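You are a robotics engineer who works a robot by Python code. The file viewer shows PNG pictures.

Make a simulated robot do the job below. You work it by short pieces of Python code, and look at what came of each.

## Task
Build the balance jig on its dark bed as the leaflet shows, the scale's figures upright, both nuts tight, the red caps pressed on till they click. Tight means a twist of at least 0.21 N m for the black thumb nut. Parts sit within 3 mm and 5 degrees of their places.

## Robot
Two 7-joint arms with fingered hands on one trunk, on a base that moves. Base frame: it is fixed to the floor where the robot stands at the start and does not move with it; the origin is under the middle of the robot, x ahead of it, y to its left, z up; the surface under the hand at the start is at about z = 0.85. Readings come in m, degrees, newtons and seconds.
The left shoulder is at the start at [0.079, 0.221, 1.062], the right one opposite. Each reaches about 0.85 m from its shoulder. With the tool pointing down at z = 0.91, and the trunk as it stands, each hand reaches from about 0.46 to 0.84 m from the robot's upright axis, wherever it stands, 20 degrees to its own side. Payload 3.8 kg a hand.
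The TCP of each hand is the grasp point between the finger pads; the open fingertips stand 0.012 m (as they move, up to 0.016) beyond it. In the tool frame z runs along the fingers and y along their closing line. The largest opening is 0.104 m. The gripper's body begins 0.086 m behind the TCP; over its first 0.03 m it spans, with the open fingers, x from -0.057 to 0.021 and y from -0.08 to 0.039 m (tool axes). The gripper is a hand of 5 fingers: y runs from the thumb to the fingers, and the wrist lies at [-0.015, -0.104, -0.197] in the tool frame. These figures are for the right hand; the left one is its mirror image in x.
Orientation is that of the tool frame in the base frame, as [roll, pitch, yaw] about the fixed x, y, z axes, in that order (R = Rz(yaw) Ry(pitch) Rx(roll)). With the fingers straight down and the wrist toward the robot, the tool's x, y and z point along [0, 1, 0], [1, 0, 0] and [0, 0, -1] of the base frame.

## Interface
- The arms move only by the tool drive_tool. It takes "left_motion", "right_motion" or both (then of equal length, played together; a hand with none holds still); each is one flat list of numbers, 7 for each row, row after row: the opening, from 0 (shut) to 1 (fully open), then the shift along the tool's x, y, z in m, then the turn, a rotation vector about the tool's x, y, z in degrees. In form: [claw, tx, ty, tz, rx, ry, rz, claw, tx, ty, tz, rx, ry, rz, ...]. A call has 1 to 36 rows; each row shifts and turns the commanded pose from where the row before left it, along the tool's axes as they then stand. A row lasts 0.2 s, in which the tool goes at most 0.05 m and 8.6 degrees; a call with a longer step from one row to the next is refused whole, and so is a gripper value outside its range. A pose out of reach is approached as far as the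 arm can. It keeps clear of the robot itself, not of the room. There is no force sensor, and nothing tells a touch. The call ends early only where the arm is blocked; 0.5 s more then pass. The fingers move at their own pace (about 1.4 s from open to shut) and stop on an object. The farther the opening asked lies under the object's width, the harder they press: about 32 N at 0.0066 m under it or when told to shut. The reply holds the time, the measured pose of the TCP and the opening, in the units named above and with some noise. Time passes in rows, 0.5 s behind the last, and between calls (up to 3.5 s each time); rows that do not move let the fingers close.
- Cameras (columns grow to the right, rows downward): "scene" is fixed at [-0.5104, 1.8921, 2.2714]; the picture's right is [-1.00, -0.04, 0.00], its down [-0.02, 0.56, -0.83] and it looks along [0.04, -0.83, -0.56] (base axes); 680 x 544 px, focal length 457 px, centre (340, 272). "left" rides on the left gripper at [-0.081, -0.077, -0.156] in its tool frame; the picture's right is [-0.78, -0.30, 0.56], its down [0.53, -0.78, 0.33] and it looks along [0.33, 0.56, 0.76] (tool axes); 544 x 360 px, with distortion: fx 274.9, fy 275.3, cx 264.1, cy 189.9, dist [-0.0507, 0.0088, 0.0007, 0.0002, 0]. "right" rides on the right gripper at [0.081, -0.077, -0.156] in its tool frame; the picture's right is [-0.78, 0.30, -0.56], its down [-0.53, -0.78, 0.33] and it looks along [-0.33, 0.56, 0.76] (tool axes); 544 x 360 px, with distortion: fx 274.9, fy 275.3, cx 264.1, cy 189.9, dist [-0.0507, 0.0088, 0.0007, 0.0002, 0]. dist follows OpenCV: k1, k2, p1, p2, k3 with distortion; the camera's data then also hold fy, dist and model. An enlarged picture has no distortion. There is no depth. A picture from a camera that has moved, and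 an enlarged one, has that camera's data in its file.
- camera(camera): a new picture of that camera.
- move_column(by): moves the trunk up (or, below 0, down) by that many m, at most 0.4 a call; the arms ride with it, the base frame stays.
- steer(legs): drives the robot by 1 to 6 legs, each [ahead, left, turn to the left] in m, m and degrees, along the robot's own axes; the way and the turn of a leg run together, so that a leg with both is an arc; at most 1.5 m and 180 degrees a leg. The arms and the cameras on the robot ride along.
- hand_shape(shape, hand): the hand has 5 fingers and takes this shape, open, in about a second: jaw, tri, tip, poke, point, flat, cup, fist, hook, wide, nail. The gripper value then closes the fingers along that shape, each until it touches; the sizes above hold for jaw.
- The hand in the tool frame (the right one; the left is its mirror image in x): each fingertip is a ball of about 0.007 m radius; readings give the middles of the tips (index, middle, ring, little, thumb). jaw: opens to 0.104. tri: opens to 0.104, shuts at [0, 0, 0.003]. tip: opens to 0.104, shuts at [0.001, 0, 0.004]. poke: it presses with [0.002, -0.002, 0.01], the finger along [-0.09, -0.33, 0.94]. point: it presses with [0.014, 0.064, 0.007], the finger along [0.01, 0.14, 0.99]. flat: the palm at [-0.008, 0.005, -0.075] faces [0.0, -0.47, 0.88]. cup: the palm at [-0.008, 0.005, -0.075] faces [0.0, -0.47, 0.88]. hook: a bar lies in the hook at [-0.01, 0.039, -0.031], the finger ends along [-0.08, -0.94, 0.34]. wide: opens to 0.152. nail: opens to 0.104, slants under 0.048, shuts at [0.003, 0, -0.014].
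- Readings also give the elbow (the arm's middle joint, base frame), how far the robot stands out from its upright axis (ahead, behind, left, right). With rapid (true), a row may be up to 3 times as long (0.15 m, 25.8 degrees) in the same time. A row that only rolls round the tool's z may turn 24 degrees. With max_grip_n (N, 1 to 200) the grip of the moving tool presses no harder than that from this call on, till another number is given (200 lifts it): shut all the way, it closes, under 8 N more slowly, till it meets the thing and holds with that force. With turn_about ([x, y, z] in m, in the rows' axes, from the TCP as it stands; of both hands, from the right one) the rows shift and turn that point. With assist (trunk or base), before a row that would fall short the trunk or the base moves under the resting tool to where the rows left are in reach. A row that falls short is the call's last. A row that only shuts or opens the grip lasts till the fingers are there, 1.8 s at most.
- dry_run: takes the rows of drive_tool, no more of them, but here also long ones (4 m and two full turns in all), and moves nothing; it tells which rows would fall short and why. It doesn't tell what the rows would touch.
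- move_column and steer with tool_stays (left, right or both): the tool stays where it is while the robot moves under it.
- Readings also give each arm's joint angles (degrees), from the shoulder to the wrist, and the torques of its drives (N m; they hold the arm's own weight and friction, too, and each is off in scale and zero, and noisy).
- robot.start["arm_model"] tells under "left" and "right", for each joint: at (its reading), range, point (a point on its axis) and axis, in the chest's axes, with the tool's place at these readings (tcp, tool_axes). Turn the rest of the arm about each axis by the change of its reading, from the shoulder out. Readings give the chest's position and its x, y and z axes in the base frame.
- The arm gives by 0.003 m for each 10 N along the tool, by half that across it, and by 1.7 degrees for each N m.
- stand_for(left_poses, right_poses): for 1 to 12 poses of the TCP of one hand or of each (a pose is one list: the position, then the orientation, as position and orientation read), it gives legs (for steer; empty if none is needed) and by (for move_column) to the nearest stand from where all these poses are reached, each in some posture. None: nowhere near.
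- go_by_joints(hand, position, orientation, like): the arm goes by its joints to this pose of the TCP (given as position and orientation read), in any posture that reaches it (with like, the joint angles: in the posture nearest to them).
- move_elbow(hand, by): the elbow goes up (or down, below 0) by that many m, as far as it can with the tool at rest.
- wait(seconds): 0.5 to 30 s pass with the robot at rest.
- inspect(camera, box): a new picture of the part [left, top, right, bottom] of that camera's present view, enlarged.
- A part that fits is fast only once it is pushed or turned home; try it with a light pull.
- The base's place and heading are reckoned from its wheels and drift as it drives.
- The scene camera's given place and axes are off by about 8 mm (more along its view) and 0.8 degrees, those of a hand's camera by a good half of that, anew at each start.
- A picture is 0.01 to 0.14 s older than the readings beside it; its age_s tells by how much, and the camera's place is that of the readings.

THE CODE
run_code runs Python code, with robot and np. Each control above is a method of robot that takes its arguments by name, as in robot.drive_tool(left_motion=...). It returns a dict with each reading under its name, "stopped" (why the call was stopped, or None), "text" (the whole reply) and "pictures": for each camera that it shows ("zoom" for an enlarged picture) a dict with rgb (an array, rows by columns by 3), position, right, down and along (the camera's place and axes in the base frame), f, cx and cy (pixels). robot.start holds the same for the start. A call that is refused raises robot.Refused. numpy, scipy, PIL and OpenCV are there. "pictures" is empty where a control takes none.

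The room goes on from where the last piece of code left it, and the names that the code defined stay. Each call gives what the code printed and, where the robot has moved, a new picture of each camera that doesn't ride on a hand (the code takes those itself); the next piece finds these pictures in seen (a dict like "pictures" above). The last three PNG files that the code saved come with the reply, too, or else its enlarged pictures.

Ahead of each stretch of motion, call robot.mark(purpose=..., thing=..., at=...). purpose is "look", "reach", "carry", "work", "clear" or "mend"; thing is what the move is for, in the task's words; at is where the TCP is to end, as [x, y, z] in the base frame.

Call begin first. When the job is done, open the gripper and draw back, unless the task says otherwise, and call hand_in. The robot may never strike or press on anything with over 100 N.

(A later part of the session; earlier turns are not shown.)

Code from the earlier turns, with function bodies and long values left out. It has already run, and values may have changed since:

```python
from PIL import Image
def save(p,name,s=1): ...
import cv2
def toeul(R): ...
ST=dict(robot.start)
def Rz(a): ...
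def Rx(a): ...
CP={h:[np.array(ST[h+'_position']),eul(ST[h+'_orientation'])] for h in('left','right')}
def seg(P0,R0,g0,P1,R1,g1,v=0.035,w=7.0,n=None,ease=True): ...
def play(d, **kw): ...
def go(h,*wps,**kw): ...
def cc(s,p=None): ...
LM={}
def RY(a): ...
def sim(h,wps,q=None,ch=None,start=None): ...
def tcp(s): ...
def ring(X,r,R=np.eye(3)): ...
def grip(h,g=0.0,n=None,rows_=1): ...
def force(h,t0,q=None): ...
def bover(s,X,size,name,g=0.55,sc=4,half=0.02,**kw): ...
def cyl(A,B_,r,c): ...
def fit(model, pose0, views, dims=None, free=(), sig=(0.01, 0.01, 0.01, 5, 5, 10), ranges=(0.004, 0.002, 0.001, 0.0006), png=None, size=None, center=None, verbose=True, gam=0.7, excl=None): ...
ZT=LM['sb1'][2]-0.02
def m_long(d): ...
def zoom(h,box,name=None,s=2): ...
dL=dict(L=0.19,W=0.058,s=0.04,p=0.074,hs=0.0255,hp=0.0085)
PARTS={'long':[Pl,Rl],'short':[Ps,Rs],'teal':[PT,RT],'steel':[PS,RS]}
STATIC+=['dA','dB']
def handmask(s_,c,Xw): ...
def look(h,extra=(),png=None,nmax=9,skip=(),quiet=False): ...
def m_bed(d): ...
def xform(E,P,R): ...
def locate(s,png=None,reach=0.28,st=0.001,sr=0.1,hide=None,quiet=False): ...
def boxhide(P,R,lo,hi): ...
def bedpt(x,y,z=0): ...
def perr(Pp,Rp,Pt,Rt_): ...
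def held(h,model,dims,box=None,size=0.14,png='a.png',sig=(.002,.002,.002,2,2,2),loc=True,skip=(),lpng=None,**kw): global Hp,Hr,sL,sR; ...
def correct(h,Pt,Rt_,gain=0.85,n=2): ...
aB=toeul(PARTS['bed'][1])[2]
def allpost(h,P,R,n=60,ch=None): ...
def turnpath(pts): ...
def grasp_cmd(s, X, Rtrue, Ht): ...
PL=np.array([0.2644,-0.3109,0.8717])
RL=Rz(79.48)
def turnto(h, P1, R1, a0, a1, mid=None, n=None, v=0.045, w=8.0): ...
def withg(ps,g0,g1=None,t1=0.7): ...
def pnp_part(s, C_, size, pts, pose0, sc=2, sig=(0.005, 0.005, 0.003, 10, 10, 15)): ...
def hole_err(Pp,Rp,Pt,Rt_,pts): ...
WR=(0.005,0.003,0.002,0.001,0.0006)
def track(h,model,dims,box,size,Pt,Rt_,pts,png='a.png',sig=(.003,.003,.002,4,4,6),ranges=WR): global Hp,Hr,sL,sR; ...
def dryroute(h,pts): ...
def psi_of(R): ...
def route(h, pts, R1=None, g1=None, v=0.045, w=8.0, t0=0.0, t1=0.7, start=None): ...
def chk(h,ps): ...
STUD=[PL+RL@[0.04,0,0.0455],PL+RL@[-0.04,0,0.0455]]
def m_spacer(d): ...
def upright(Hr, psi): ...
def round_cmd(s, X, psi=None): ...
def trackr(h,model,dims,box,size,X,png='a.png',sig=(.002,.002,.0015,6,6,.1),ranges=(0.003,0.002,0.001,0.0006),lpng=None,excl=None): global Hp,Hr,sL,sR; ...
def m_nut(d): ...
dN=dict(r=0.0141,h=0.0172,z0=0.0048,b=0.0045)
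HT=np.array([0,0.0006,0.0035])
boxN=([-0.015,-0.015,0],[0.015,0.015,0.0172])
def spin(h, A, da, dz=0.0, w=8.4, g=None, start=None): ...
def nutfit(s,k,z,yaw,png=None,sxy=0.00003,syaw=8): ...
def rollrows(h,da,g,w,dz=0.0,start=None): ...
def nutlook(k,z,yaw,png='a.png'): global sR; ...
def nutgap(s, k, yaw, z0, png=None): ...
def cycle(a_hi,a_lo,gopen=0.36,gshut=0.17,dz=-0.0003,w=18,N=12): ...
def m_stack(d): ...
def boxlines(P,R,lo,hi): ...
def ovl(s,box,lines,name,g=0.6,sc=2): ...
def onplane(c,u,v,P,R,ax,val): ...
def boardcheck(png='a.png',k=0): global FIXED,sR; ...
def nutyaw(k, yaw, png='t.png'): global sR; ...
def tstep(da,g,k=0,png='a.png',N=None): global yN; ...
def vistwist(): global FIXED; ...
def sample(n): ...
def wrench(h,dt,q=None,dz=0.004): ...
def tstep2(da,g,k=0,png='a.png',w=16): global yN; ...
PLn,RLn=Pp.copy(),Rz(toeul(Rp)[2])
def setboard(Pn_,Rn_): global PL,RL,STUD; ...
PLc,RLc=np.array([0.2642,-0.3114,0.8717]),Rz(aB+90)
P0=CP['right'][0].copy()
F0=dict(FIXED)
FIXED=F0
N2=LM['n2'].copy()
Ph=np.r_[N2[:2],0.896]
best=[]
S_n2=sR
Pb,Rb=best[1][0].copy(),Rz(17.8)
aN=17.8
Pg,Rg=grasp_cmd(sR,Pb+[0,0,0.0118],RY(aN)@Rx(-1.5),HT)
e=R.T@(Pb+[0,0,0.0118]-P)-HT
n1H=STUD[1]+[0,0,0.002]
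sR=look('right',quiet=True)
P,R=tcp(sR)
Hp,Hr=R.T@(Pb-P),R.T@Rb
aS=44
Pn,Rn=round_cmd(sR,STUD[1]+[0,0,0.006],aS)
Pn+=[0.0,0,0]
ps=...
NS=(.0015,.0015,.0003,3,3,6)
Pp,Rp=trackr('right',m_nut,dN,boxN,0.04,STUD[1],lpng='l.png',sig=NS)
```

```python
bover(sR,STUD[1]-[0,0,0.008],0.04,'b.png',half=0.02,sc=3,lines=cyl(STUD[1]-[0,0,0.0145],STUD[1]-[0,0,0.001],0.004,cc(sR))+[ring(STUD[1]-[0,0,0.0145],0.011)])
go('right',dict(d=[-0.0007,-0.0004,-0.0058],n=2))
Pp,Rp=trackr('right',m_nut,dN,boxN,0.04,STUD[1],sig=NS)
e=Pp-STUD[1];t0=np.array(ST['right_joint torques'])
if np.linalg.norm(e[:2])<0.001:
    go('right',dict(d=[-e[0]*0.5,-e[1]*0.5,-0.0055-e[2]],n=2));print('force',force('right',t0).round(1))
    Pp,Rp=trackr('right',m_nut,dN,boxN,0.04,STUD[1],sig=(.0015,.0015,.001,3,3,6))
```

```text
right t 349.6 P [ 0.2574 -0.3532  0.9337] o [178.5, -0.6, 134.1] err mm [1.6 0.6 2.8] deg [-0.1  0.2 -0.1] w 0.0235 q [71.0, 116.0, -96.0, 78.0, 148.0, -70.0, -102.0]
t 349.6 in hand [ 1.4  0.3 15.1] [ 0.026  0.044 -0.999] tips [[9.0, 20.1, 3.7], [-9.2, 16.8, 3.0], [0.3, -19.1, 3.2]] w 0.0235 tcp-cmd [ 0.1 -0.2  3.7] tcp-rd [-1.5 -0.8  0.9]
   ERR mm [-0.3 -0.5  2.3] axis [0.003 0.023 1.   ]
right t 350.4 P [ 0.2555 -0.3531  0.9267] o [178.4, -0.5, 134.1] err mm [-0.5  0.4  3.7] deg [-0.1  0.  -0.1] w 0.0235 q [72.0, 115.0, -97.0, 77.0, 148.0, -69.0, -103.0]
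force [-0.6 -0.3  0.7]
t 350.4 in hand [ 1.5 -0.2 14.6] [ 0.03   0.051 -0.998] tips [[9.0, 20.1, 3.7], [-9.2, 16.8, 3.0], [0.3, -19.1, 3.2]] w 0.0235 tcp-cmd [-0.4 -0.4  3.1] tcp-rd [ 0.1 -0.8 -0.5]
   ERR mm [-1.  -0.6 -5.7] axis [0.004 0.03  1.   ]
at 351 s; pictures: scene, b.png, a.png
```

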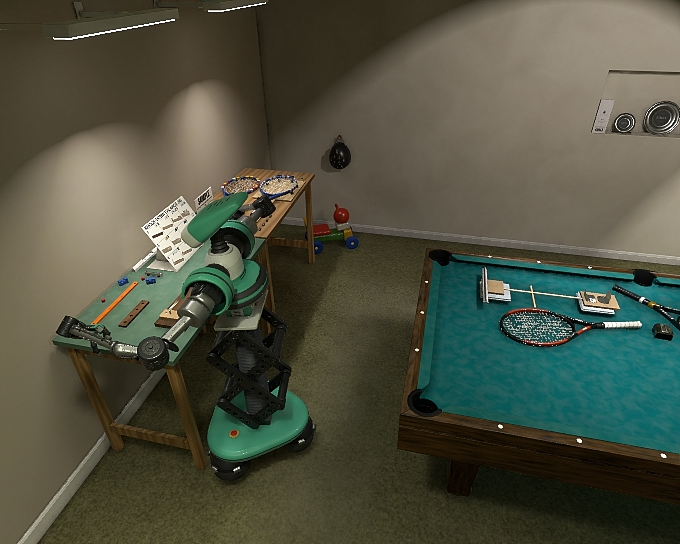

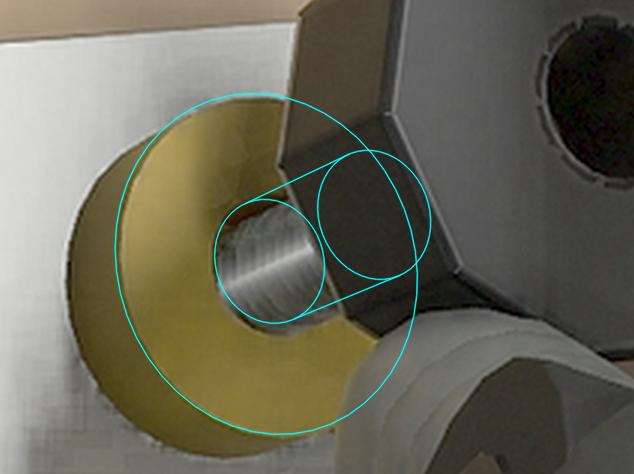

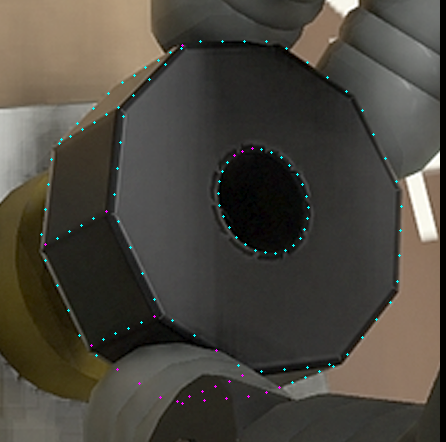

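```python
go('right',dict(d=[0.0006,0.0004,-0.0052],n=2));print('force',force('right',t0).round(1))
Pp,Rp=trackr('right',m_nut,dN,boxN,0.04,STUD[1],sig=(.0015,.0015,.001,3,3,6))
robot.mark(purpose='work',thing='black thumb nut',at=[*STUD[1][:2].round(3).tolist(),0.92])
A1=CP['right'][0]+CP['right'][1]@np.array([0.0013,0.0,0.005]);print(A1-STUD[1])
yN=toeul(Rp)[2];P,R=tcp(sR)
bover(sR,PL+RL@[-0.075,0,0.06],0.07,'b.png',half=0.05,sc=2,lines=boxlines(*PARTS['steel'],[-0.015,-0.027,0],[-0.012,0.027,0.056]))
ps=spin('right',A1,-100,-0.0003)
if chk('right',ps): play({'right':ps})
zN,yN=nutlook(1,0.9072,yN-100,'a1.png');d=nutgap(sR,1,yN,0.907);print('gap by stud top %.2f'%((d[0]-0.0027)*1000))
ovl(sR,[200,120,420,280],boxlines(*PARTS['steel'],[-0.015,-0.027,0],[-0.012,0.027,0.056]),'c.png')
```

```text
right t 351.5 P [ 0.2575 -0.3547  0.9223] o [178.5, -0.5, 134.0] err mm [ 0.9 -1.6  4.5] deg [-0.2  0.1 -0.2] w 0.0241 q [72.0, 114.0, -98.0, 77.0, 149.0, -68.0, -103.0]
force [ 0.7  2.5 -5.3]
t 351.5 in hand [ 1.4 -0.5 13.9] [ 0.004  0.049 -0.999] tips [[8.3, 18.2, 4.7], [-8.9, 17.0, 2.6], [-1.6, -19.4, 3.8]] w 0.0241 tcp-cmd [-0.3 -0.8  4.2] tcp-rd [-1.3  0.8 -0.3]
   ERR mm [-0.5 -1.  -9.1] axis [0.019 0.01  1.   ]
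[ 0.0001 -0.0001 -0.0043]
12 rows: every row is in reach
right 
right t 354.4 P [ 0.2547 -0.3531  0.9223] o [178.2, -0.5, 34.0] err mm [ 0.1 -0.4  4.8] deg [-0.1  0.  -0.2] w 0.0234 q [-5.0, 140.0, -69.0, 121.0, 157.0, 20.0, 5.0]
t 354.4 psi -55.7 nut yaw -60.1 gap 4.34 side 0.20 axis [ 0.001 -0.007  1.   ] tcp-stud [-2.1 -0.6  3.5] tcp-cmd [-1.   0.2  3.2] twist 0.13 w 0.0234
   tq [1.27, 13.4, 1.36, -3.43, 0.08, 0.42, -0.05] tips [[8.6, 18.9, 4.3], [-8.4, 18.1, 3.1], [0.1, -19.1, 3.2]]
gap by stud top 4.50
at 354 s; pictures: scene, t.png, a1.png, c.png
```

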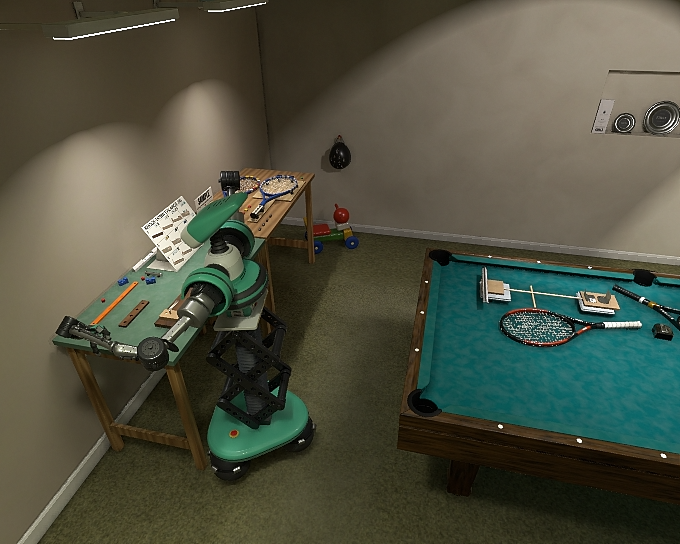

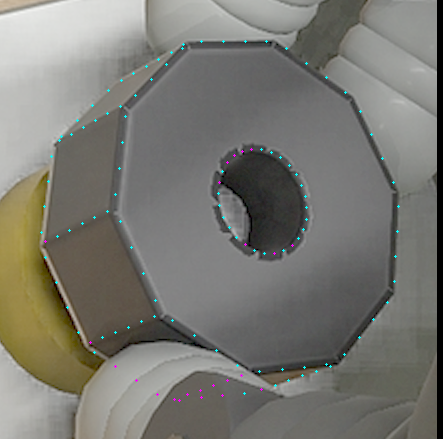

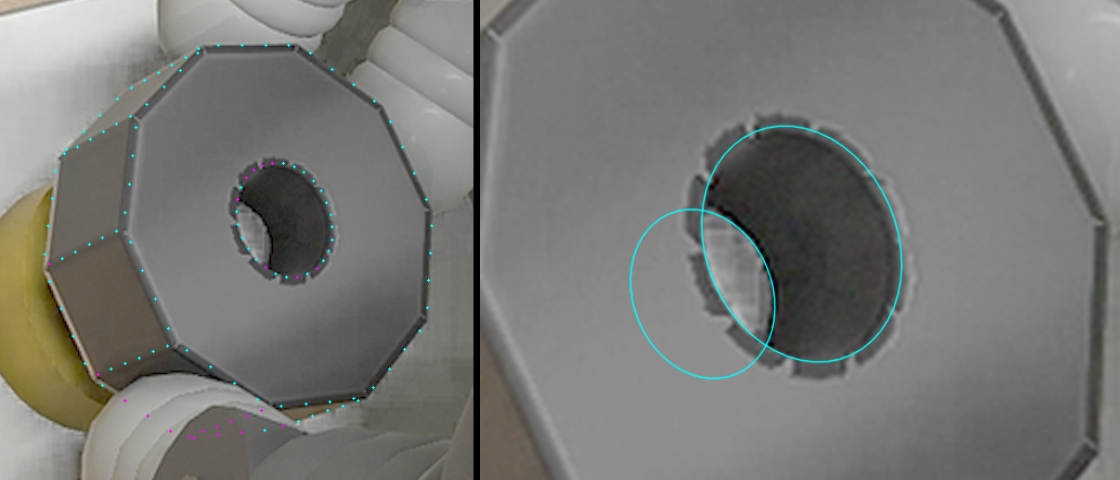

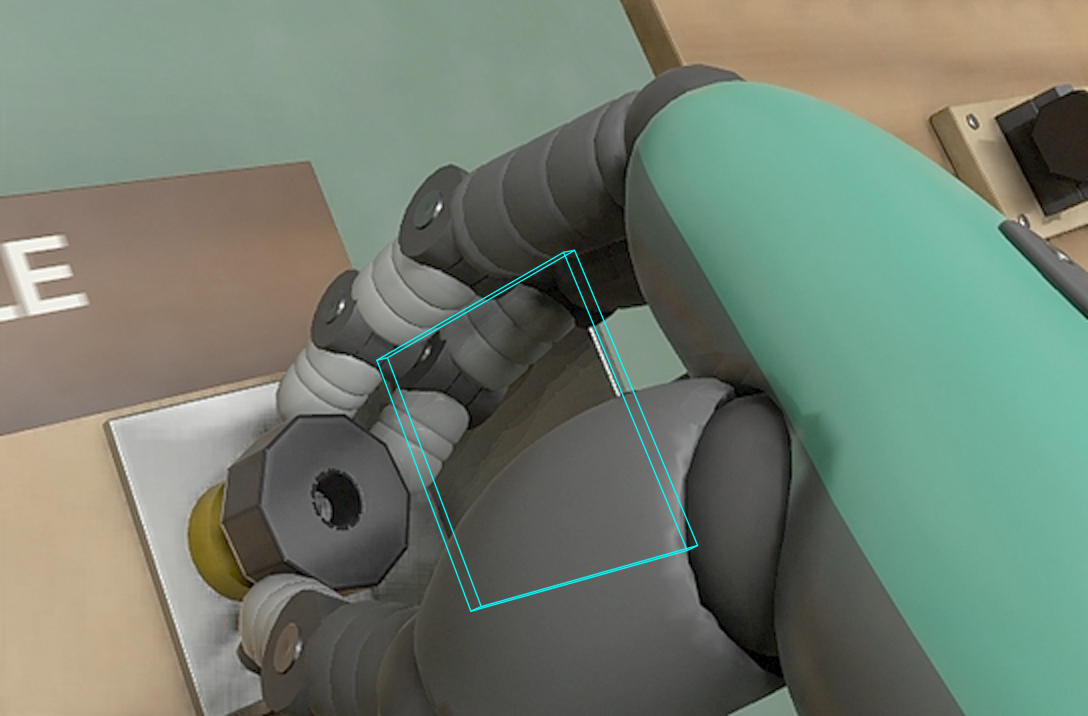

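```python
def cycles(n,a_hi,a_lo,gopen=0.33,gshut=0.17,dz=-0.0003,w=20,N=12,first=None):
    P1,R1=CP['right'];ps=[]
    for i in range(n):
        ps+=[(P1,R1,gopen)]
        if first is not None and i==0: P1,R1=first;ps+=[(P1,R1,gopen)]
        a=psi_of(R1);Rh=Rz(a_hi-a)@R1;back=rollrows('right',a_hi-a,gopen,24,start=(P1,R1));P1=P1+[0,0,dz]
        ps+=[(P1,r,g) for p,r,g in back]+[(P1,Rh,gshut)]+rollrows('right',a_lo-a_hi,gshut,w,start=(P1,Rh));R1=ps[-1][1]
    return play({'right':ps},max_grip_n=N)
first=(np.array([A1[0]+0.0006,A1[1]+0.0002,CP['right'][0][2]+0.0008]),RY(-49))
try: cycles(2,43,-57,first=first)
except robot.Refused as e: print('refused',e)
zN,yN=nutlook(1,zN-0.0007,yN-200,'a1.png');d=nutgap(sR,1,yN,zN);print('gap by stud top %.2f'%((d[0]-0.0027)*1000))
```

```text
right t 366.3 P [ 0.2563 -0.3524  0.9211] o [179.9, -0.2, 32.9] err mm [-0.1 -0.5  3.4] deg [ 0.  -0.2 -0.1] w 0.0227 q [-14.0, 143.0, -65.0, 120.0, 150.0, 20.0, 19.0]
t 366.3 psi -57.1 nut yaw 106.4 gap 3.84 side 0.72 axis [ 0.003 -0.005  1.   ] tcp-stud [0.4 0.7 2.4] tcp-cmd [-0.3  0.6  1.8] twist -0.05 w 0.0227
   tq [2.32, 13.02, -0.79, -4.03, 0.12, 0.33, -0.22] tips [[8.8, 17.7, 4.1], [-9.1, 18.3, 4.7], [0.1, -19.1, 3.2]]
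gap by stud top 3.80
at 366 s; pictures: scene, t.png, a1.png
```

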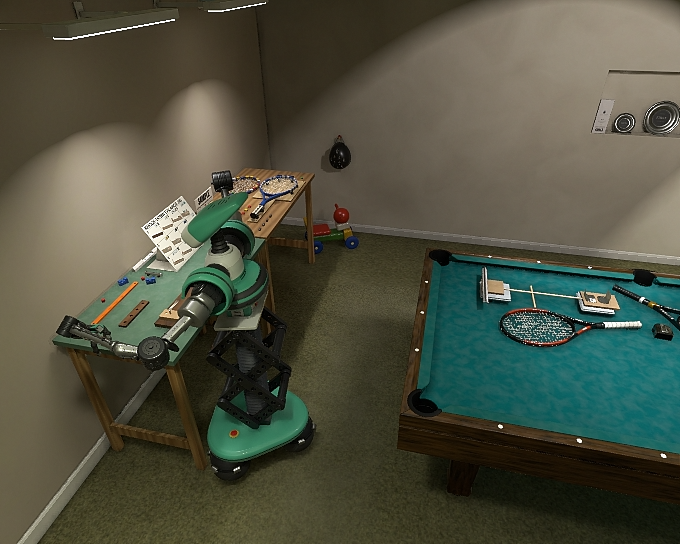

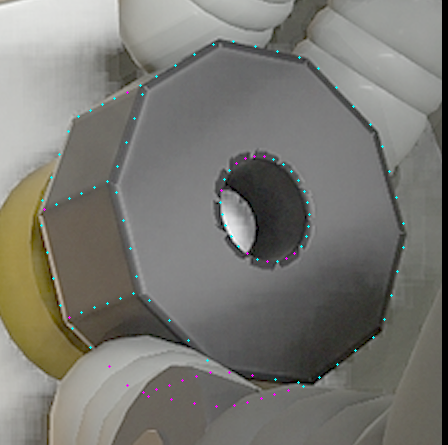

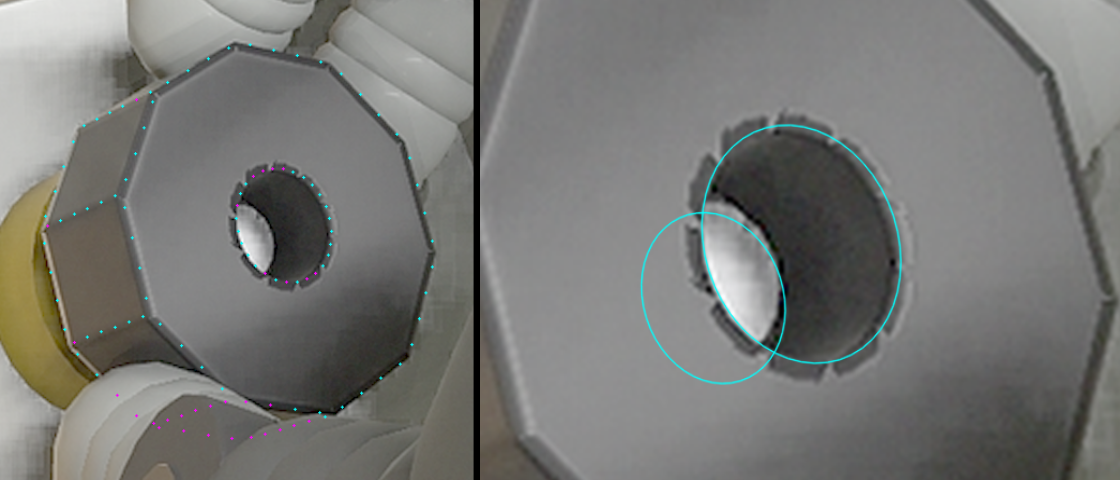

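```python
for i in range(3):
    r=cycles(3,43,-57,dz=-0.0004)
    if r.get('stopped'): break
    zN,yN=nutlook(1,zN-0.001,yN-291,'a%d.png'%i);d=nutgap(sR,1,yN,zN);gap=d[0]-0.0027;print('gap by stud top %.2f'%(gap*1000))
    if abs(gap-(0.0038-0.00102*(i+1)))>0.0007: break
```

```text
right t 383.2 P [ 0.2544 -0.3524  0.9197] o [179.8, -0.2, 33.1] err mm [-2.  -0.5  3.2] deg [-0.1 -0.3  0.1] w 0.0208 q [-14.0, 142.0, -65.0, 120.0, 149.0, 20.0, 20.0]
t 383.2 psi -56.7 nut yaw 177.0 gap 2.62 side 0.04 axis [-0.003 -0.005  1.   ] tcp-stud [-0.3  0.7  1.4] tcp-cmd [-1.1  0.6  2. ] twist 0.34 w 0.0208
   tq [2.29, 14.06, -0.17, -5.02, 0.25, 0.53, -0.03] tips [[8.8, 17.7, 4.1], [-9.1, 18.3, 4.7], [-0.8, -19.3, 3.8]]
gap by stud top 2.75
right t 399.7 P [ 0.2556 -0.3525  0.9183] o [179.9, -0.1, 33.1] err mm [-0.8 -0.6  3. ] deg [-0.  -0.1  0.1] w 0.0218 q [-14.0, 142.0, -65.0, 120.0, 149.0, 20.0, 20.0]
t 399.7 psi -56.7 nut yaw -113.2 gap 1.88 side 0.08 axis [-0.    -0.004  1.   ] tcp-stud [-0.   1.2 -0.6] tcp-cmd [-0.7  1.2  1.3] twist 0.26 w 0.0218
   tq [3.04, 14.74, -0.55, -5.21, 0.2, 0.67, -0.12] tips [[8.8, 17.7, 4.1], [-9.2, 19.8, 3.4], [-1.5, -17.4, 3.2]]
gap by stud top 1.72
right t 417.4 P [ 0.2571 -0.3523  0.9167] o [179.8, -0.2, 33.1] err mm [ 0.7 -0.4  2.6] deg [-0.1 -0.3  0.1] w 0.0221 q [68.0, 131.0, -98.0, 120.0, 49.0, -38.0, 74.0]
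t 417.4 psi -56.7 nut yaw -40.8 gap 1.20 side 0.08 axis [ 0.001 -0.011  1.   ] tcp-stud [-0.5 -1.1 -1.9] tcp-cmd [-1.2 -1.1  1.1] twist 0.31 w 0.0221
   tq [-1.82, 6.01, 8.53, -1.78, -0.28, 0.08, 0.0] tips [[9.0, 16.6, 4.1], [-8.6, 16.9, 3.0], [-0.3, -19.1, 3.5]]
gap by stud top 0.76
at 417 s; pictures: scene, a1.png, t.png, a2.png
```

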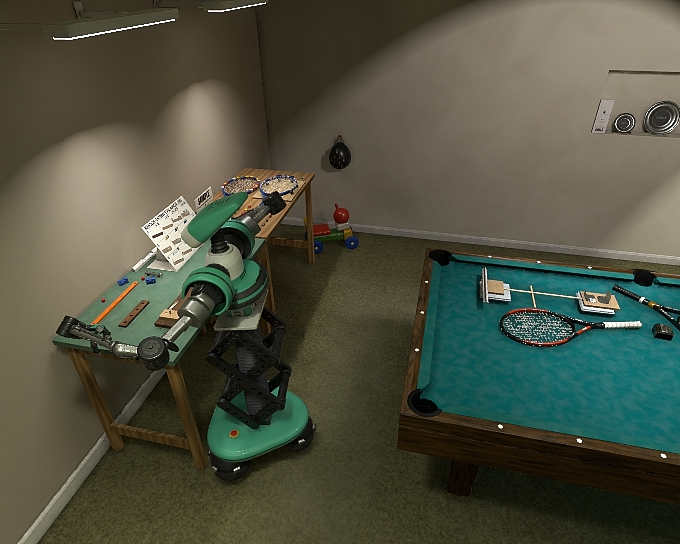

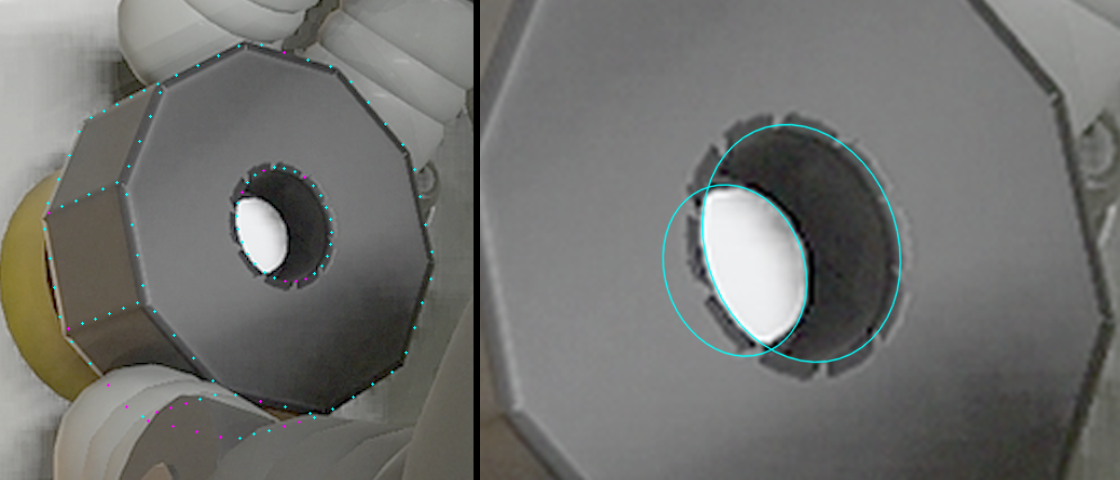

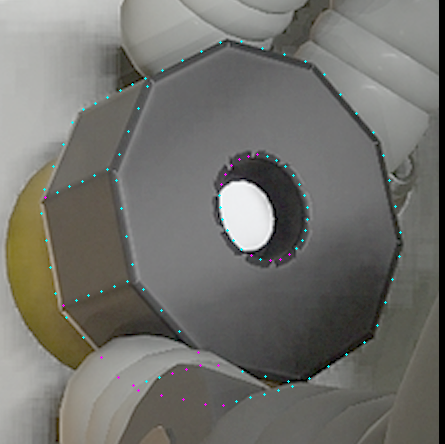

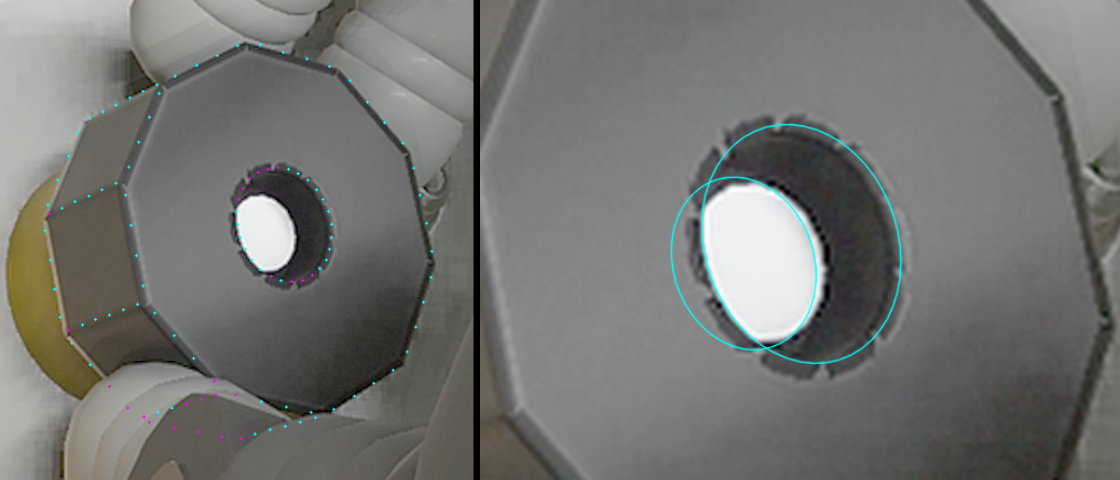

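```python
r=cycles(2,42,-52,dz=0.0)
zN,yN=nutlook(1,zN-0.0007,yN-182,'a1.png');d=nutgap(sR,1,yN,zN);gap=d[0]-0.0027;print('gap by stud top %.2f'%(gap*1000))
yN=nutyaw(1,yN,'a0.png')
```

```text
right t 429.1 P [ 0.2567 -0.3527  0.9169] o [179.8, 0.0, 38.2] err mm [ 0.3 -0.8  2.8] deg [-0.2 -0.1  0.2] w 0.0222 q [66.0, 131.0, -97.0, 119.0, 51.0, -32.0, 69.0]
t 429.1 psi -51.8 nut yaw 136.1 gap 0.12 side 0.08 axis [ 0.002 -0.004  1.   ] tcp-stud [ 0.7  0.3 -1.1] tcp-cmd [-0.   0.3  1.9] twist 0.18 w 0.0222
   tq [-2.31, 8.66, 7.82, -2.23, -0.31, -0.29, -0.16] tips [[9.5, 16.2, 4.1], [-8.2, 18.1, 2.3], [-0.3, -19.1, 3.5]]
gap by stud top 0.12
t 429.1 psi -51.8 nut yaw 136.4 in hand [-1.   0.2 13.9] twist rd 0.20 w 0.0222
   tq [-2.31, 8.66, 7.82, -2.23, -0.31, -0.29, -0.16] tips [[9.5, 16.2, 4.1], [-8.2, 18.1, 2.3], [-0.3, -19.1, 3.5]]
at 429 s; pictures: scene, t12.png, t24.png, a0.png
```

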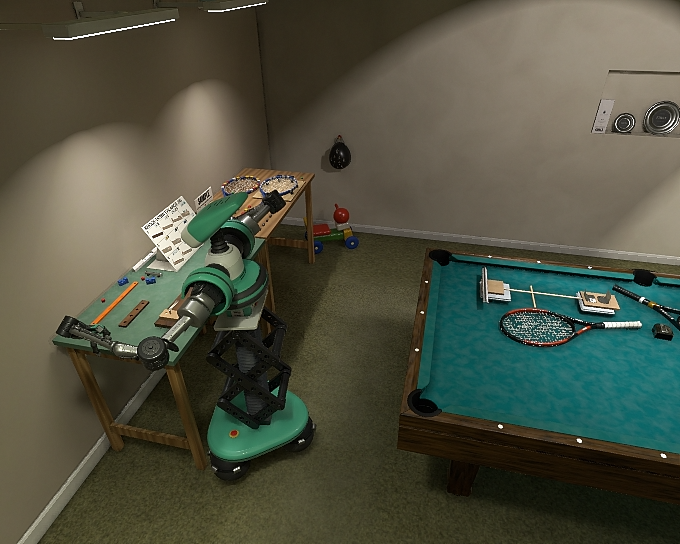

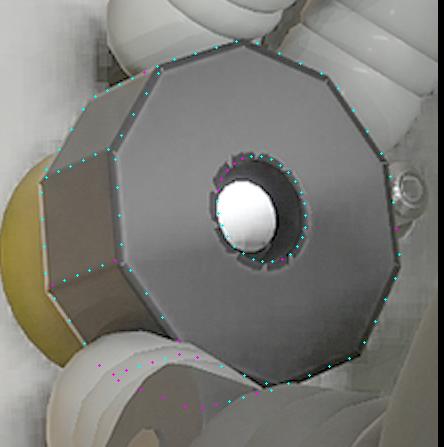

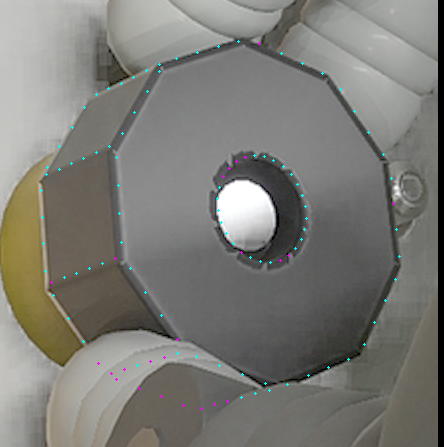

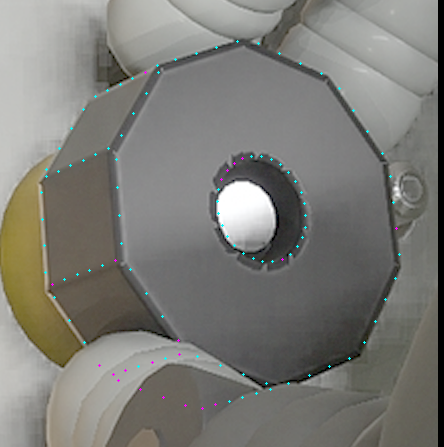

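```python
AXs=np.r_[CP['right'][0][:2],0]+[0.0003,0.0003,0];ZS=CP['right'][0][2]-0.002
def regrip(psi,bias,N,g=0.12):
    P1,R1=CP['right'];R2=RY(psi)@Rx(-2);P2=np.r_[AXs[:2],ZS]+R2@[-bias,0,0];a=psi_of(R1);ps=[(P1,R1,0.33)]
    k=int((psi-a-8)//24) if psi-a>32 else 0
    if k: ps+=rollrows('right',24*k,0.33,24)
    ps+=seg(ps[-1][0],ps[-1][1],0.33,P2,R2,0.33,w=8,ease=False)
    return play({'right':ps+[(P2,R2,g)]*4},max_grip_n=N)
def tstep3(da,g=0.12,png='a.png'):
    global yN
    play({'right':spin('right',AXs,-da,w=8.01,g=g)});y0=yN
    yN=nutyaw(1,yN-da*0.55,png);print('   nut turned %.1f of %d'%(y0-yN,da),'tau7 over idle %.2f'%(ST['right_joint torques'][6]+0.11));return y0-yN
regrip(31,0.0015,24);yN=nutyaw(1,yN,'a0.png');lagsum=0
for i in range(3):
    lagsum+=24-tstep3(24,png='a%d.png'%i)
    if lagsum>15: break
```

```text
right t 434.5 P [ 0.2558 -0.3538  0.9138] o [177.9, 0.3, 121.0] err mm [-1.6 -1.   1.7] deg [-0.2 -0.2  0. ] w 0.0199 q [102.0, 123.0, -111.0, 84.0, 127.0, -66.0, -83.0]
t 434.5 psi 31.0 nut yaw 136.1 in hand [ 1.4 -0.5 11.1] twist rd 0.00 w 0.0199
   tq [-1.9, -2.33, 9.95, 0.62, 0.67, -0.03, -0.06] tips [[9.4, 17.2, 4.2], [-9.3, 17.0, 4.2], [-0.3, -19.2, 2.8]]
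right t 435.6 P [ 0.2556 -0.3534  0.9141] o [177.8, 0.1, 97.1] err mm [-1.2 -0.4  2. ] deg [-0.1 -0.2  0.1] w 0.0198 q [96.0, 131.0, -108.0, 96.0, 122.0, -47.0, -60.0]
t 435.6 psi 7.1 nut yaw 111.6 in hand [ 1.2 -0.3 11.7] twist rd 0.10 w 0.0198
   tq [-2.15, -0.34, 10.92, 0.12, 0.61, 0.28, -0.1] tips [[9.4, 17.2, 4.2], [-9.3, 17.0, 4.2], [-0.3, -19.2, 2.8]]
   nut turned 24.5 of 24 tau7 over idle 0.01
right t 436.6 P [ 0.2557 -0.3544  0.9142] o [177.8, -0.1, 73.2] err mm [-0.5 -1.4  2.1] deg [ 0.  -0.2  0.2] w 0.0198 q [79.0, 133.0, -105.0, 108.0, 109.0, -24.0, -23.0]
t 436.6 psi -16.9 nut yaw 87.5 in hand [ 1.6 -0.6 11.3] twist rd 0.20 w 0.0198
   tq [-2.18, 4.07, 10.37, -0.46, 0.21, 0.58, -0.07] tips [[9.4, 17.2, 4.2], [-9.3, 17.0, 4.2], [-0.3, -19.2, 2.8]]
   nut turned 24.1 of 24 tau7 over idle 0.04
right t 437.9 P [ 0.2554 -0.3546  0.9137] o [177.8, -0.2, 49.0] err mm [-0.3 -1.9  1.6] deg [ 0.  -0.3 -0. ] w 0.0187 q [67.0, 133.0, -99.0, 117.0, 56.0, -22.0, 54.0]
t 437.9 psi -41.0 nut yaw 62.2 in hand [ 1.8 -0.5 11.2] twist rd -0.00 w 0.0187
   tq [-1.99, 6.65, 8.71, -0.32, 0.0, 0.4, -0.04] tips [[9.4, 17.2, 4.2], [-9.3, 17.0, 4.2], [-0.1, -18.0, 2.8]]
   nut turned 25.3 of 24 tau7 over idle 0.07
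at 438 s; pictures: scene, t12.png, t24.png, a2.png
```

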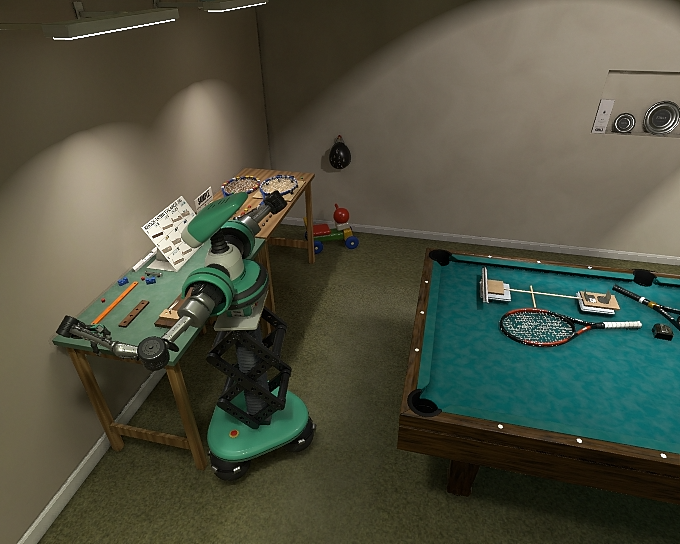

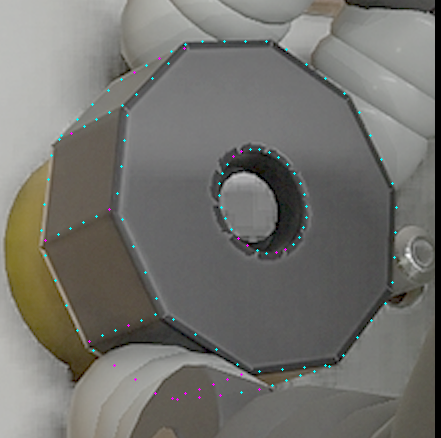

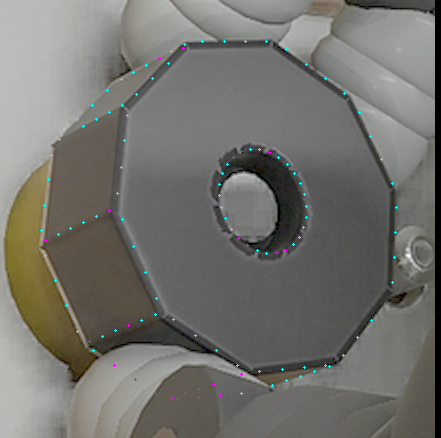

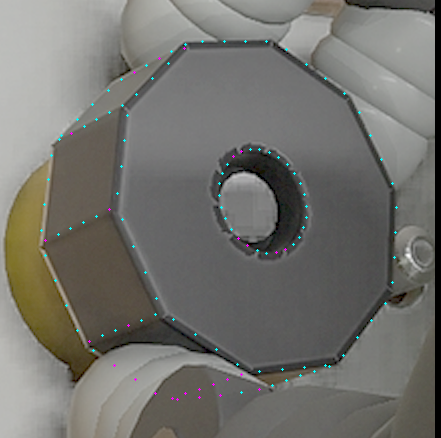

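```python
regrip(30,0.0025,28);yN=nutyaw(1,yN,'a0.png');lagsum=0
for i in range(5):
    lagsum+=16-tstep3(16,png='a%d.png'%(i%3))
    if lagsum>14: break
```

```text
right t 442.8 P [ 0.2575 -0.3549  0.9156] o [177.9, 0.0, 119.9] err mm [-0.4 -1.2  3.5] deg [ 0.  -0.1 -0.1] w 0.0218 q [98.0, 123.0, -109.0, 84.0, 130.0, -65.0, -83.0]
t 442.8 psi 30.0 nut yaw 62.3 in hand [ 2.2  0.7 12.2] twist rd -0.10 w 0.0218
   tq [-2.04, -1.31, 9.93, -0.01, 0.66, -0.07, -0.1] tips [[9.4, 18.5, 4.3], [-7.6, 16.9, 3.2], [-0.3, -17.7, 1.6]]
right t 443.7 P [ 0.2572 -0.3539  0.9149] o [178.1, -0.3, 103.8] err mm [-0.1  0.1  2.8] deg [ 0.3  0.2 -0.2] w 0.0203 q [94.0, 128.0, -107.0, 93.0, 127.0, -52.0, -68.0]
t 443.7 psi 13.8 nut yaw 50.2 in hand [ 2.8  0.7 12.1] twist rd -0.20 w 0.0203
   tq [-2.08, 0.68, 11.18, -0.2, 0.62, 0.22, -0.15] tips [[10.1, 17.2, 4.0], [-8.7, 17.6, 2.5], [-1.1, -16.9, 1.9]]
   nut turned 12.1 of 16 tau7 over idle -0.04
right t 444.5 P [ 0.2557 -0.3548  0.9153] o [177.9, 0.1, 87.9] err mm [-0.9 -0.7  3.2] deg [-0.1 -0.1 -0.1] w 0.0196 q [87.0, 132.0, -106.0, 101.0, 121.0, -38.0, -49.0]
t 444.5 psi -2.1 nut yaw 33.6 in hand [ 3.5  0.4 11.4] twist rd -0.10 w 0.0196
   tq [-2.46, 2.46, 11.01, 0.15, 0.41, 0.53, -0.02] tips [[10.1, 17.2, 4.0], [-10.3, 15.8, 3.1], [-1.1, -16.9, 1.9]]
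   nut turned 16.6 of 16 tau7 over idle 0.09
right t 445.3 P [ 0.2547 -0.3547  0.9146] o [178.2, 0.0, 72.0] err mm [-1.2 -0.8  2.5] deg [ 0.1  0.2 -0. ] w 0.0195 q [73.0, 133.0, -102.0, 108.0, 113.0, -22.0, -23.0]
t 445.3 psi -18.1 nut yaw 18.2 in hand [ 3.1  0.9 12.1] twist rd -0.00 w 0.0195
   tq [-2.0, 6.12, 10.12, -0.49, 0.23, 0.65, 0.0] tips [[9.2, 18.8, 4.4], [-9.5, 14.8, 2.9], [0.5, -16.6, 1.6]]
   nut turned 15.4 of 16 tau7 over idle 0.11
right t 446.5 P [ 0.2546 -0.3527  0.9154] o [178.1, -0.1, 56.3] err mm [-0.7  0.9  3.3] deg [0.1 0.  0.3] w 0.0193 q [17.0, 133.0, -81.0, 115.0, 112.0, 12.0, 16.0]
t 446.5 psi -33.8 nut yaw 1.2 in hand [ 3.4  0.6 11.7] twist rd 0.30 w 0.0193
   tq [-0.08, 14.62, 5.04, -3.95, 0.23, 0.74, 0.05] tips [[9.2, 18.8, 4.4], [-9.5, 14.8, 2.9], [0.5, -16.6, 1.6]]
   nut turned 17.0 of 16 tau7 over idle 0.16
right t 447.4 P [ 0.2549 -0.3543  0.9152] o [177.8, -0.2, 40.2] err mm [ 0.2 -1.1  3.1] deg [-0.  -0.3  0.2] w 0.0191 q [-5.0, 138.0, -70.0, 119.0, 144.0, 21.0, 11.0]
t 447.4 psi -49.8 nut yaw -10.6 in hand [ 2.6  0.7 11.9] twist rd 0.20 w 0.0191
   tq [1.78, 14.74, 1.81, -4.47, 0.22, 0.69, 0.03] tips [[8.6, 18.7, 4.6], [-9.5, 14.8, 2.9], [-1.8, -16.7, 1.9]]
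   nut turned 11.8 of 16 tau7 over idle 0.14
at 447 s; pictures: scene, t12.png, t24.png, a1.png
```

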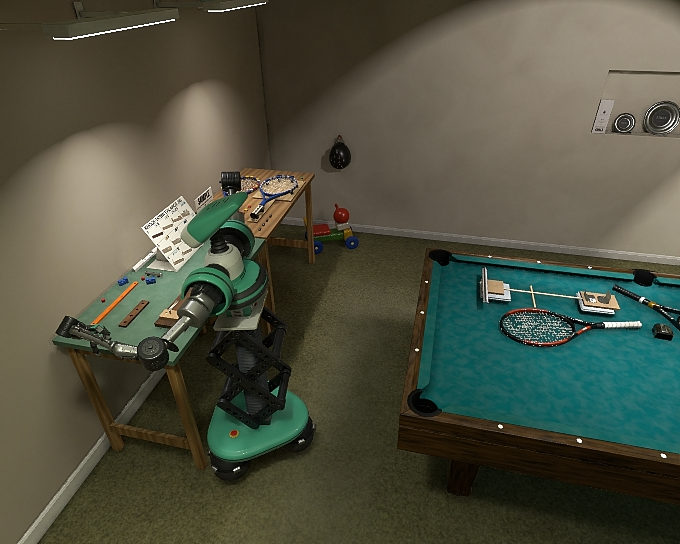

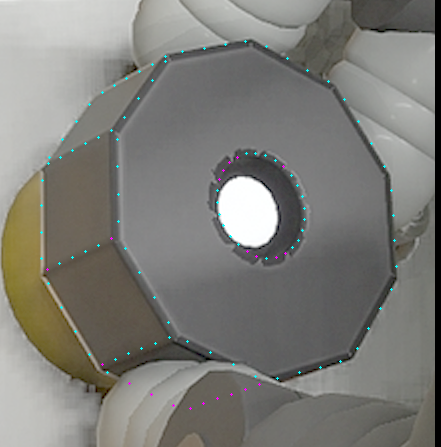

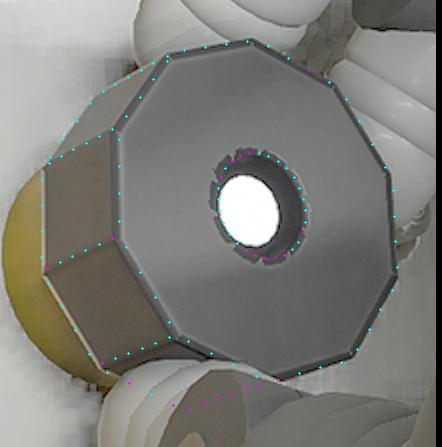

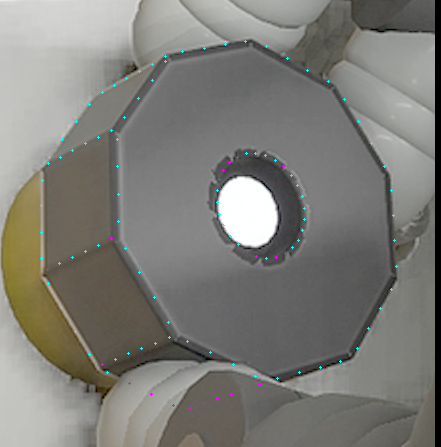

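```python
regrip(29,0.0025,28);yN=nutyaw(1,yN,'a0.png');lagsum=0
for i in range(6):
    da=16 if i==0 else 10
    tn=tstep3(da,png='a%d.png'%(i%3));lagsum+=da-tn
    if (i and tn<3 and ST['right_joint torques'][6]+0.11>0.2) or lagsum>26: break
```

```text
right t 452.3 P [ 0.2584 -0.3553  0.9134] o [178.1, 0.0, 118.9] err mm [ 0.5 -1.6  1.3] deg [-0.   0.1 -0.1] w 0.022 q [3.0, 122.0, -74.0, 84.0, 30.0, 56.0, 50.0]
t 452.3 psi 29.0 nut yaw -9.9 in hand [ 3.7  0.7 10.7] twist rd -0.10 w 0.022
   tq [0.92, 18.71, 3.2, -4.96, 0.41, 0.4, -0.09] tips [[10.1, 18.9, 4.4], [-10.0, 15.8, 2.8], [-0.3, -17.3, 1.5]]
right t 453.3 P [ 0.256  -0.355   0.9139] o [178.0, 0.0, 103.1] err mm [-1.2 -1.   1.8] deg [ 0.  -0.   0.1] w 0.0206 q [7.0, 125.0, -78.0, 93.0, 40.0, 45.0, 53.0]
t 453.3 psi 13.1 nut yaw -11.5 in hand [ 2.4  1.  11.2] twist rd 0.10 w 0.0206
   tq [0.86, 18.55, 3.72, -6.08, 0.61, 0.22, 0.07] tips [[10.2, 18.3, 4.6], [-8.5, 15.9, 3.3], [-5.3, -16.3, 1.9]]
   nut turned 1.6 of 16 tau7 over idle 0.18
right t 454.2 P [ 0.2543 -0.3542  0.9131] o [178.2, 0.0, 93.4] err mm [-2.5 -0.1  1. ] deg [-0.   0.2  0.4] w 0.0191 q [9.0, 127.0, -80.0, 98.0, 46.0, 38.0, 54.0]
t 454.2 psi 3.4 nut yaw -20.2 in hand [ 2.7  1.1 11.1] twist rd 0.40 w 0.0191
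   tq [1.33, 17.94, 3.78, -5.38, 0.74, 0.17, 0.16] tips [[10.2, 18.3, 4.6], [-8.5, 15.9, 3.3], [-4.1, -15.7, 2.1]]
   nut turned 8.7 of 10 tau7 over idle 0.27
right t 455.0 P [ 0.254  -0.3543  0.9134] o [178.2, -0.1, 83.1] err mm [-2.3 -0.3  1.3] deg [0.1 0.2 0.1] w 0.0192 q [13.0, 129.0, -81.0, 103.0, 52.0, 30.0, 55.0]
t 455.0 psi -6.9 nut yaw -33.0 in hand [ 2.9  0.9 11.2] twist rd 0.10 w 0.0192
   tq [0.64, 17.11, 5.12, -4.88, 0.81, 0.43, 0.38] tips [[8.8, 17.6, 4.0], [-8.1, 15.6, 2.4], [-2.7, -16.9, 1.8]]
   nut turned 12.8 of 10 tau7 over idle 0.49
right t 456.0 P [ 0.2533 -0.3528  0.9139] o [178.3, 0.0, 73.8] err mm [-2.6  1.1  1.8] deg [0.1 0.3 0.8] w 0.0185 q [17.0, 130.0, -83.0, 107.0, 59.0, 21.0, 54.0]
t 456.0 psi -16.2 nut yaw -40.9 in hand [ 4.2  0.8 11.1] twist rd 0.80 w 0.0185
   tq [0.39, 15.74, 5.85, -3.6, 0.61, 0.52, 0.45] tips [[9.7, 18.1, 4.4], [-10.8, 14.4, 1.6], [-2.7, -16.9, 1.8]]
   nut turned 7.9 of 10 tau7 over idle 0.56
right t 457.4 P [ 0.2535 -0.3579  0.9149] o [178.1, 0.8, 63.6] err mm [-2.  -4.1  2.8] deg [-0.7  0.4  0.6] w 0.0183 q [30.0, 131.0, -87.0, 112.0, 68.0, 6.0, 47.0]
t 457.4 psi -26.4 nut yaw -62.4 in hand [-0.1  3.3 11.3] twist rd 0.60 w 0.0183
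   tq [0.44, 11.77, 7.39, -0.72, 0.54, 1.07, 0.82] tips [[6.3, 18.6, 3.5], [-9.9, 8.1, 0.8], [0.9, -15.6, 2.5]]
   nut turned 21.5 of 10 tau7 over idle 0.93
right t 458.6 P [ 0.2526 -0.357   0.9149] o [177.7, 0.9, 53.6] err mm [-2.5 -3.4  2.8] deg [-0.9  0.3  0.6] w 0.0174 q [60.0, 132.0, -97.0, 116.0, 60.0, -16.0, 49.0]
t 458.6 psi -36.4 nut yaw -73.4 in hand [-1.1  1.6 11. ] twist rd 0.60 w 0.0174
   tq [-1.46, 6.15, 9.8, 0.63, 0.56, 1.05, 0.88] tips [[8.6, 19.2, 4.3], [-9.0, 8.5, 1.4], [-2.9, -14.7, 1.2]]
   nut turned 11.0 of 10 tau7 over idle 0.99
at 459 s; pictures: scene, t12.png, t24.png, a2.png
```

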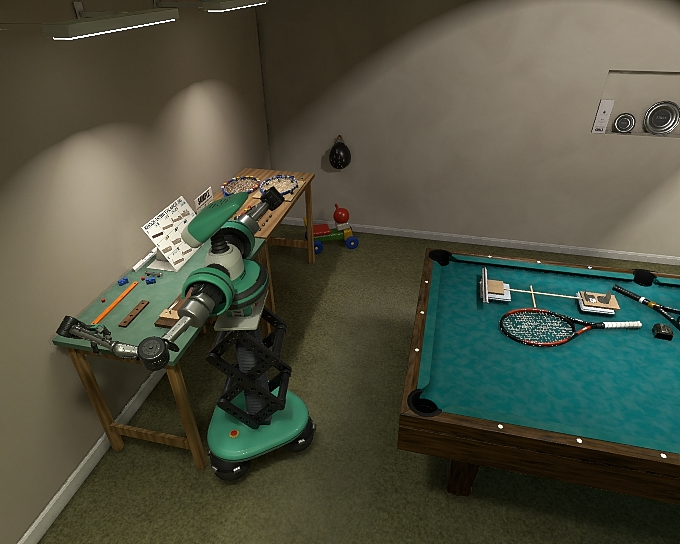

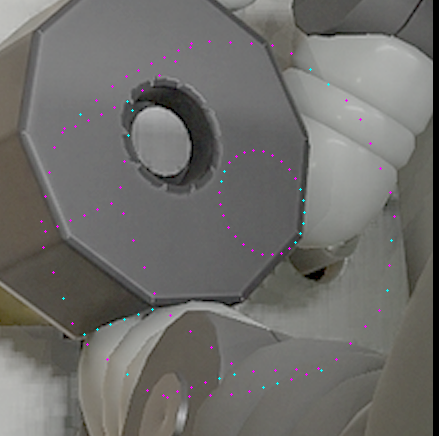

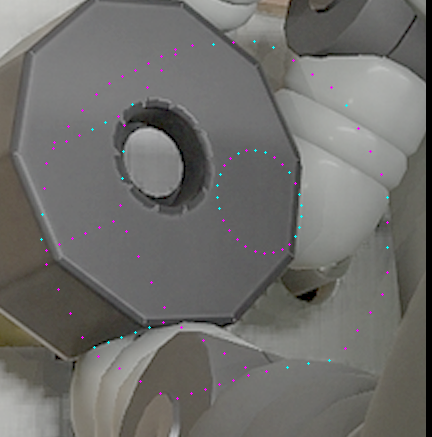

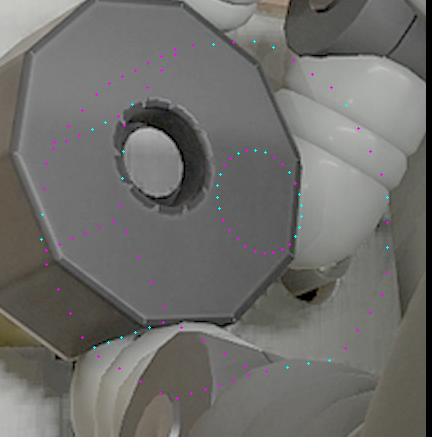

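```python
robot.mark(purpose='mend',thing='black thumb nut',at=[0.256,-0.352,0.914])
tA=np.array(ST['right_joint torques']);grip('right',0.34,rows_=2);tB=np.array(ST['right_joint torques'])
x,sd,res=wrench('right',tA-tB);print('F tool',(CP['right'][1].T@x[:3]).round(1),'M',x[3:].round(3),sd.round(2))
sR=look('right',quiet=True);F0=dict(FIXED);FIXED={'bed':F0['bed']};locate(sR,'l.png',reach=0.35,hide=boxhide(PL,RL,[-0.095,-0.029,0],[0.095,0.029,0.05]));FIXED=F0
print('tcp-rd',((tcp(sR)[0]-sR['rd'][0])*1000).round(1))
Pp,Rp,_=fit(m_long,(PL,RL),[sR],dL,sig=(.003,.003,.001,1,1,2),png='b.png',excl=lambda s_,c,X:handmask(s_,c,X)|boxhide(PL,RL,[-0.09,-0.027,0.0205],[-0.02,0.027,0.045])(X,c['position']),size=0.14,center=np.array([-0.03,0,0.02]),ranges=WR);perr(Pp,Rp,PLc,RLc)
yN=nutyaw(1,-41,'a0.png')
```

```text
right t 460.3 P [ 0.2566 -0.3546  0.9156] o [177.8, 0.0, 53.0] err mm [ 1.5 -1.   3.5] deg [-0.1 -0.2 -0. ] w 0.0355 q [59.0, 132.0, -97.0, 116.0, 61.0, -16.0, 50.0]
F tool [7.5 1.4 0.6] M [-0.022  0.037 -0.635] [0.82 0.81 1.15 0.04 0.04 0.07]
  located: tcp [ 0.2557 -0.3535  0.9139] shift [-0.2  0.9 -1.6] -cmd [0.5 0.1 1.8] deg [-0.06 -0.12  0.08] 4 tiles
tcp-rd [-0.9  1.1 -1.7]
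fit P [ 0.2651 -0.3133  0.8715] rpy [-0.24  0.22 79.92] moved mm [ 1.1 -0.5 -0.2] deg [-0.3 -0.2  2. ] sd [0.05 0.04 0.13] [0.13 0.11 0.04] {}
ERR mm [ 0.9 -1.9 -0.2] deg [-0.26 -0.2   0.48]
t 460.3 psi -37.0 nut yaw -42.4 in hand [ 2.   1.2 12.3] twist rd -0.00 w 0.0355
   tq [-1.98, 10.13, 7.85, -3.27, -0.19, 0.12, -0.08] tips [[7.7, 25.1, 4.2], [-8.1, 24.0, 4.4], [0.1, -26.3, 2.9]]
at 460 s; pictures: scene, t12.png, t24.png, a0.png
```

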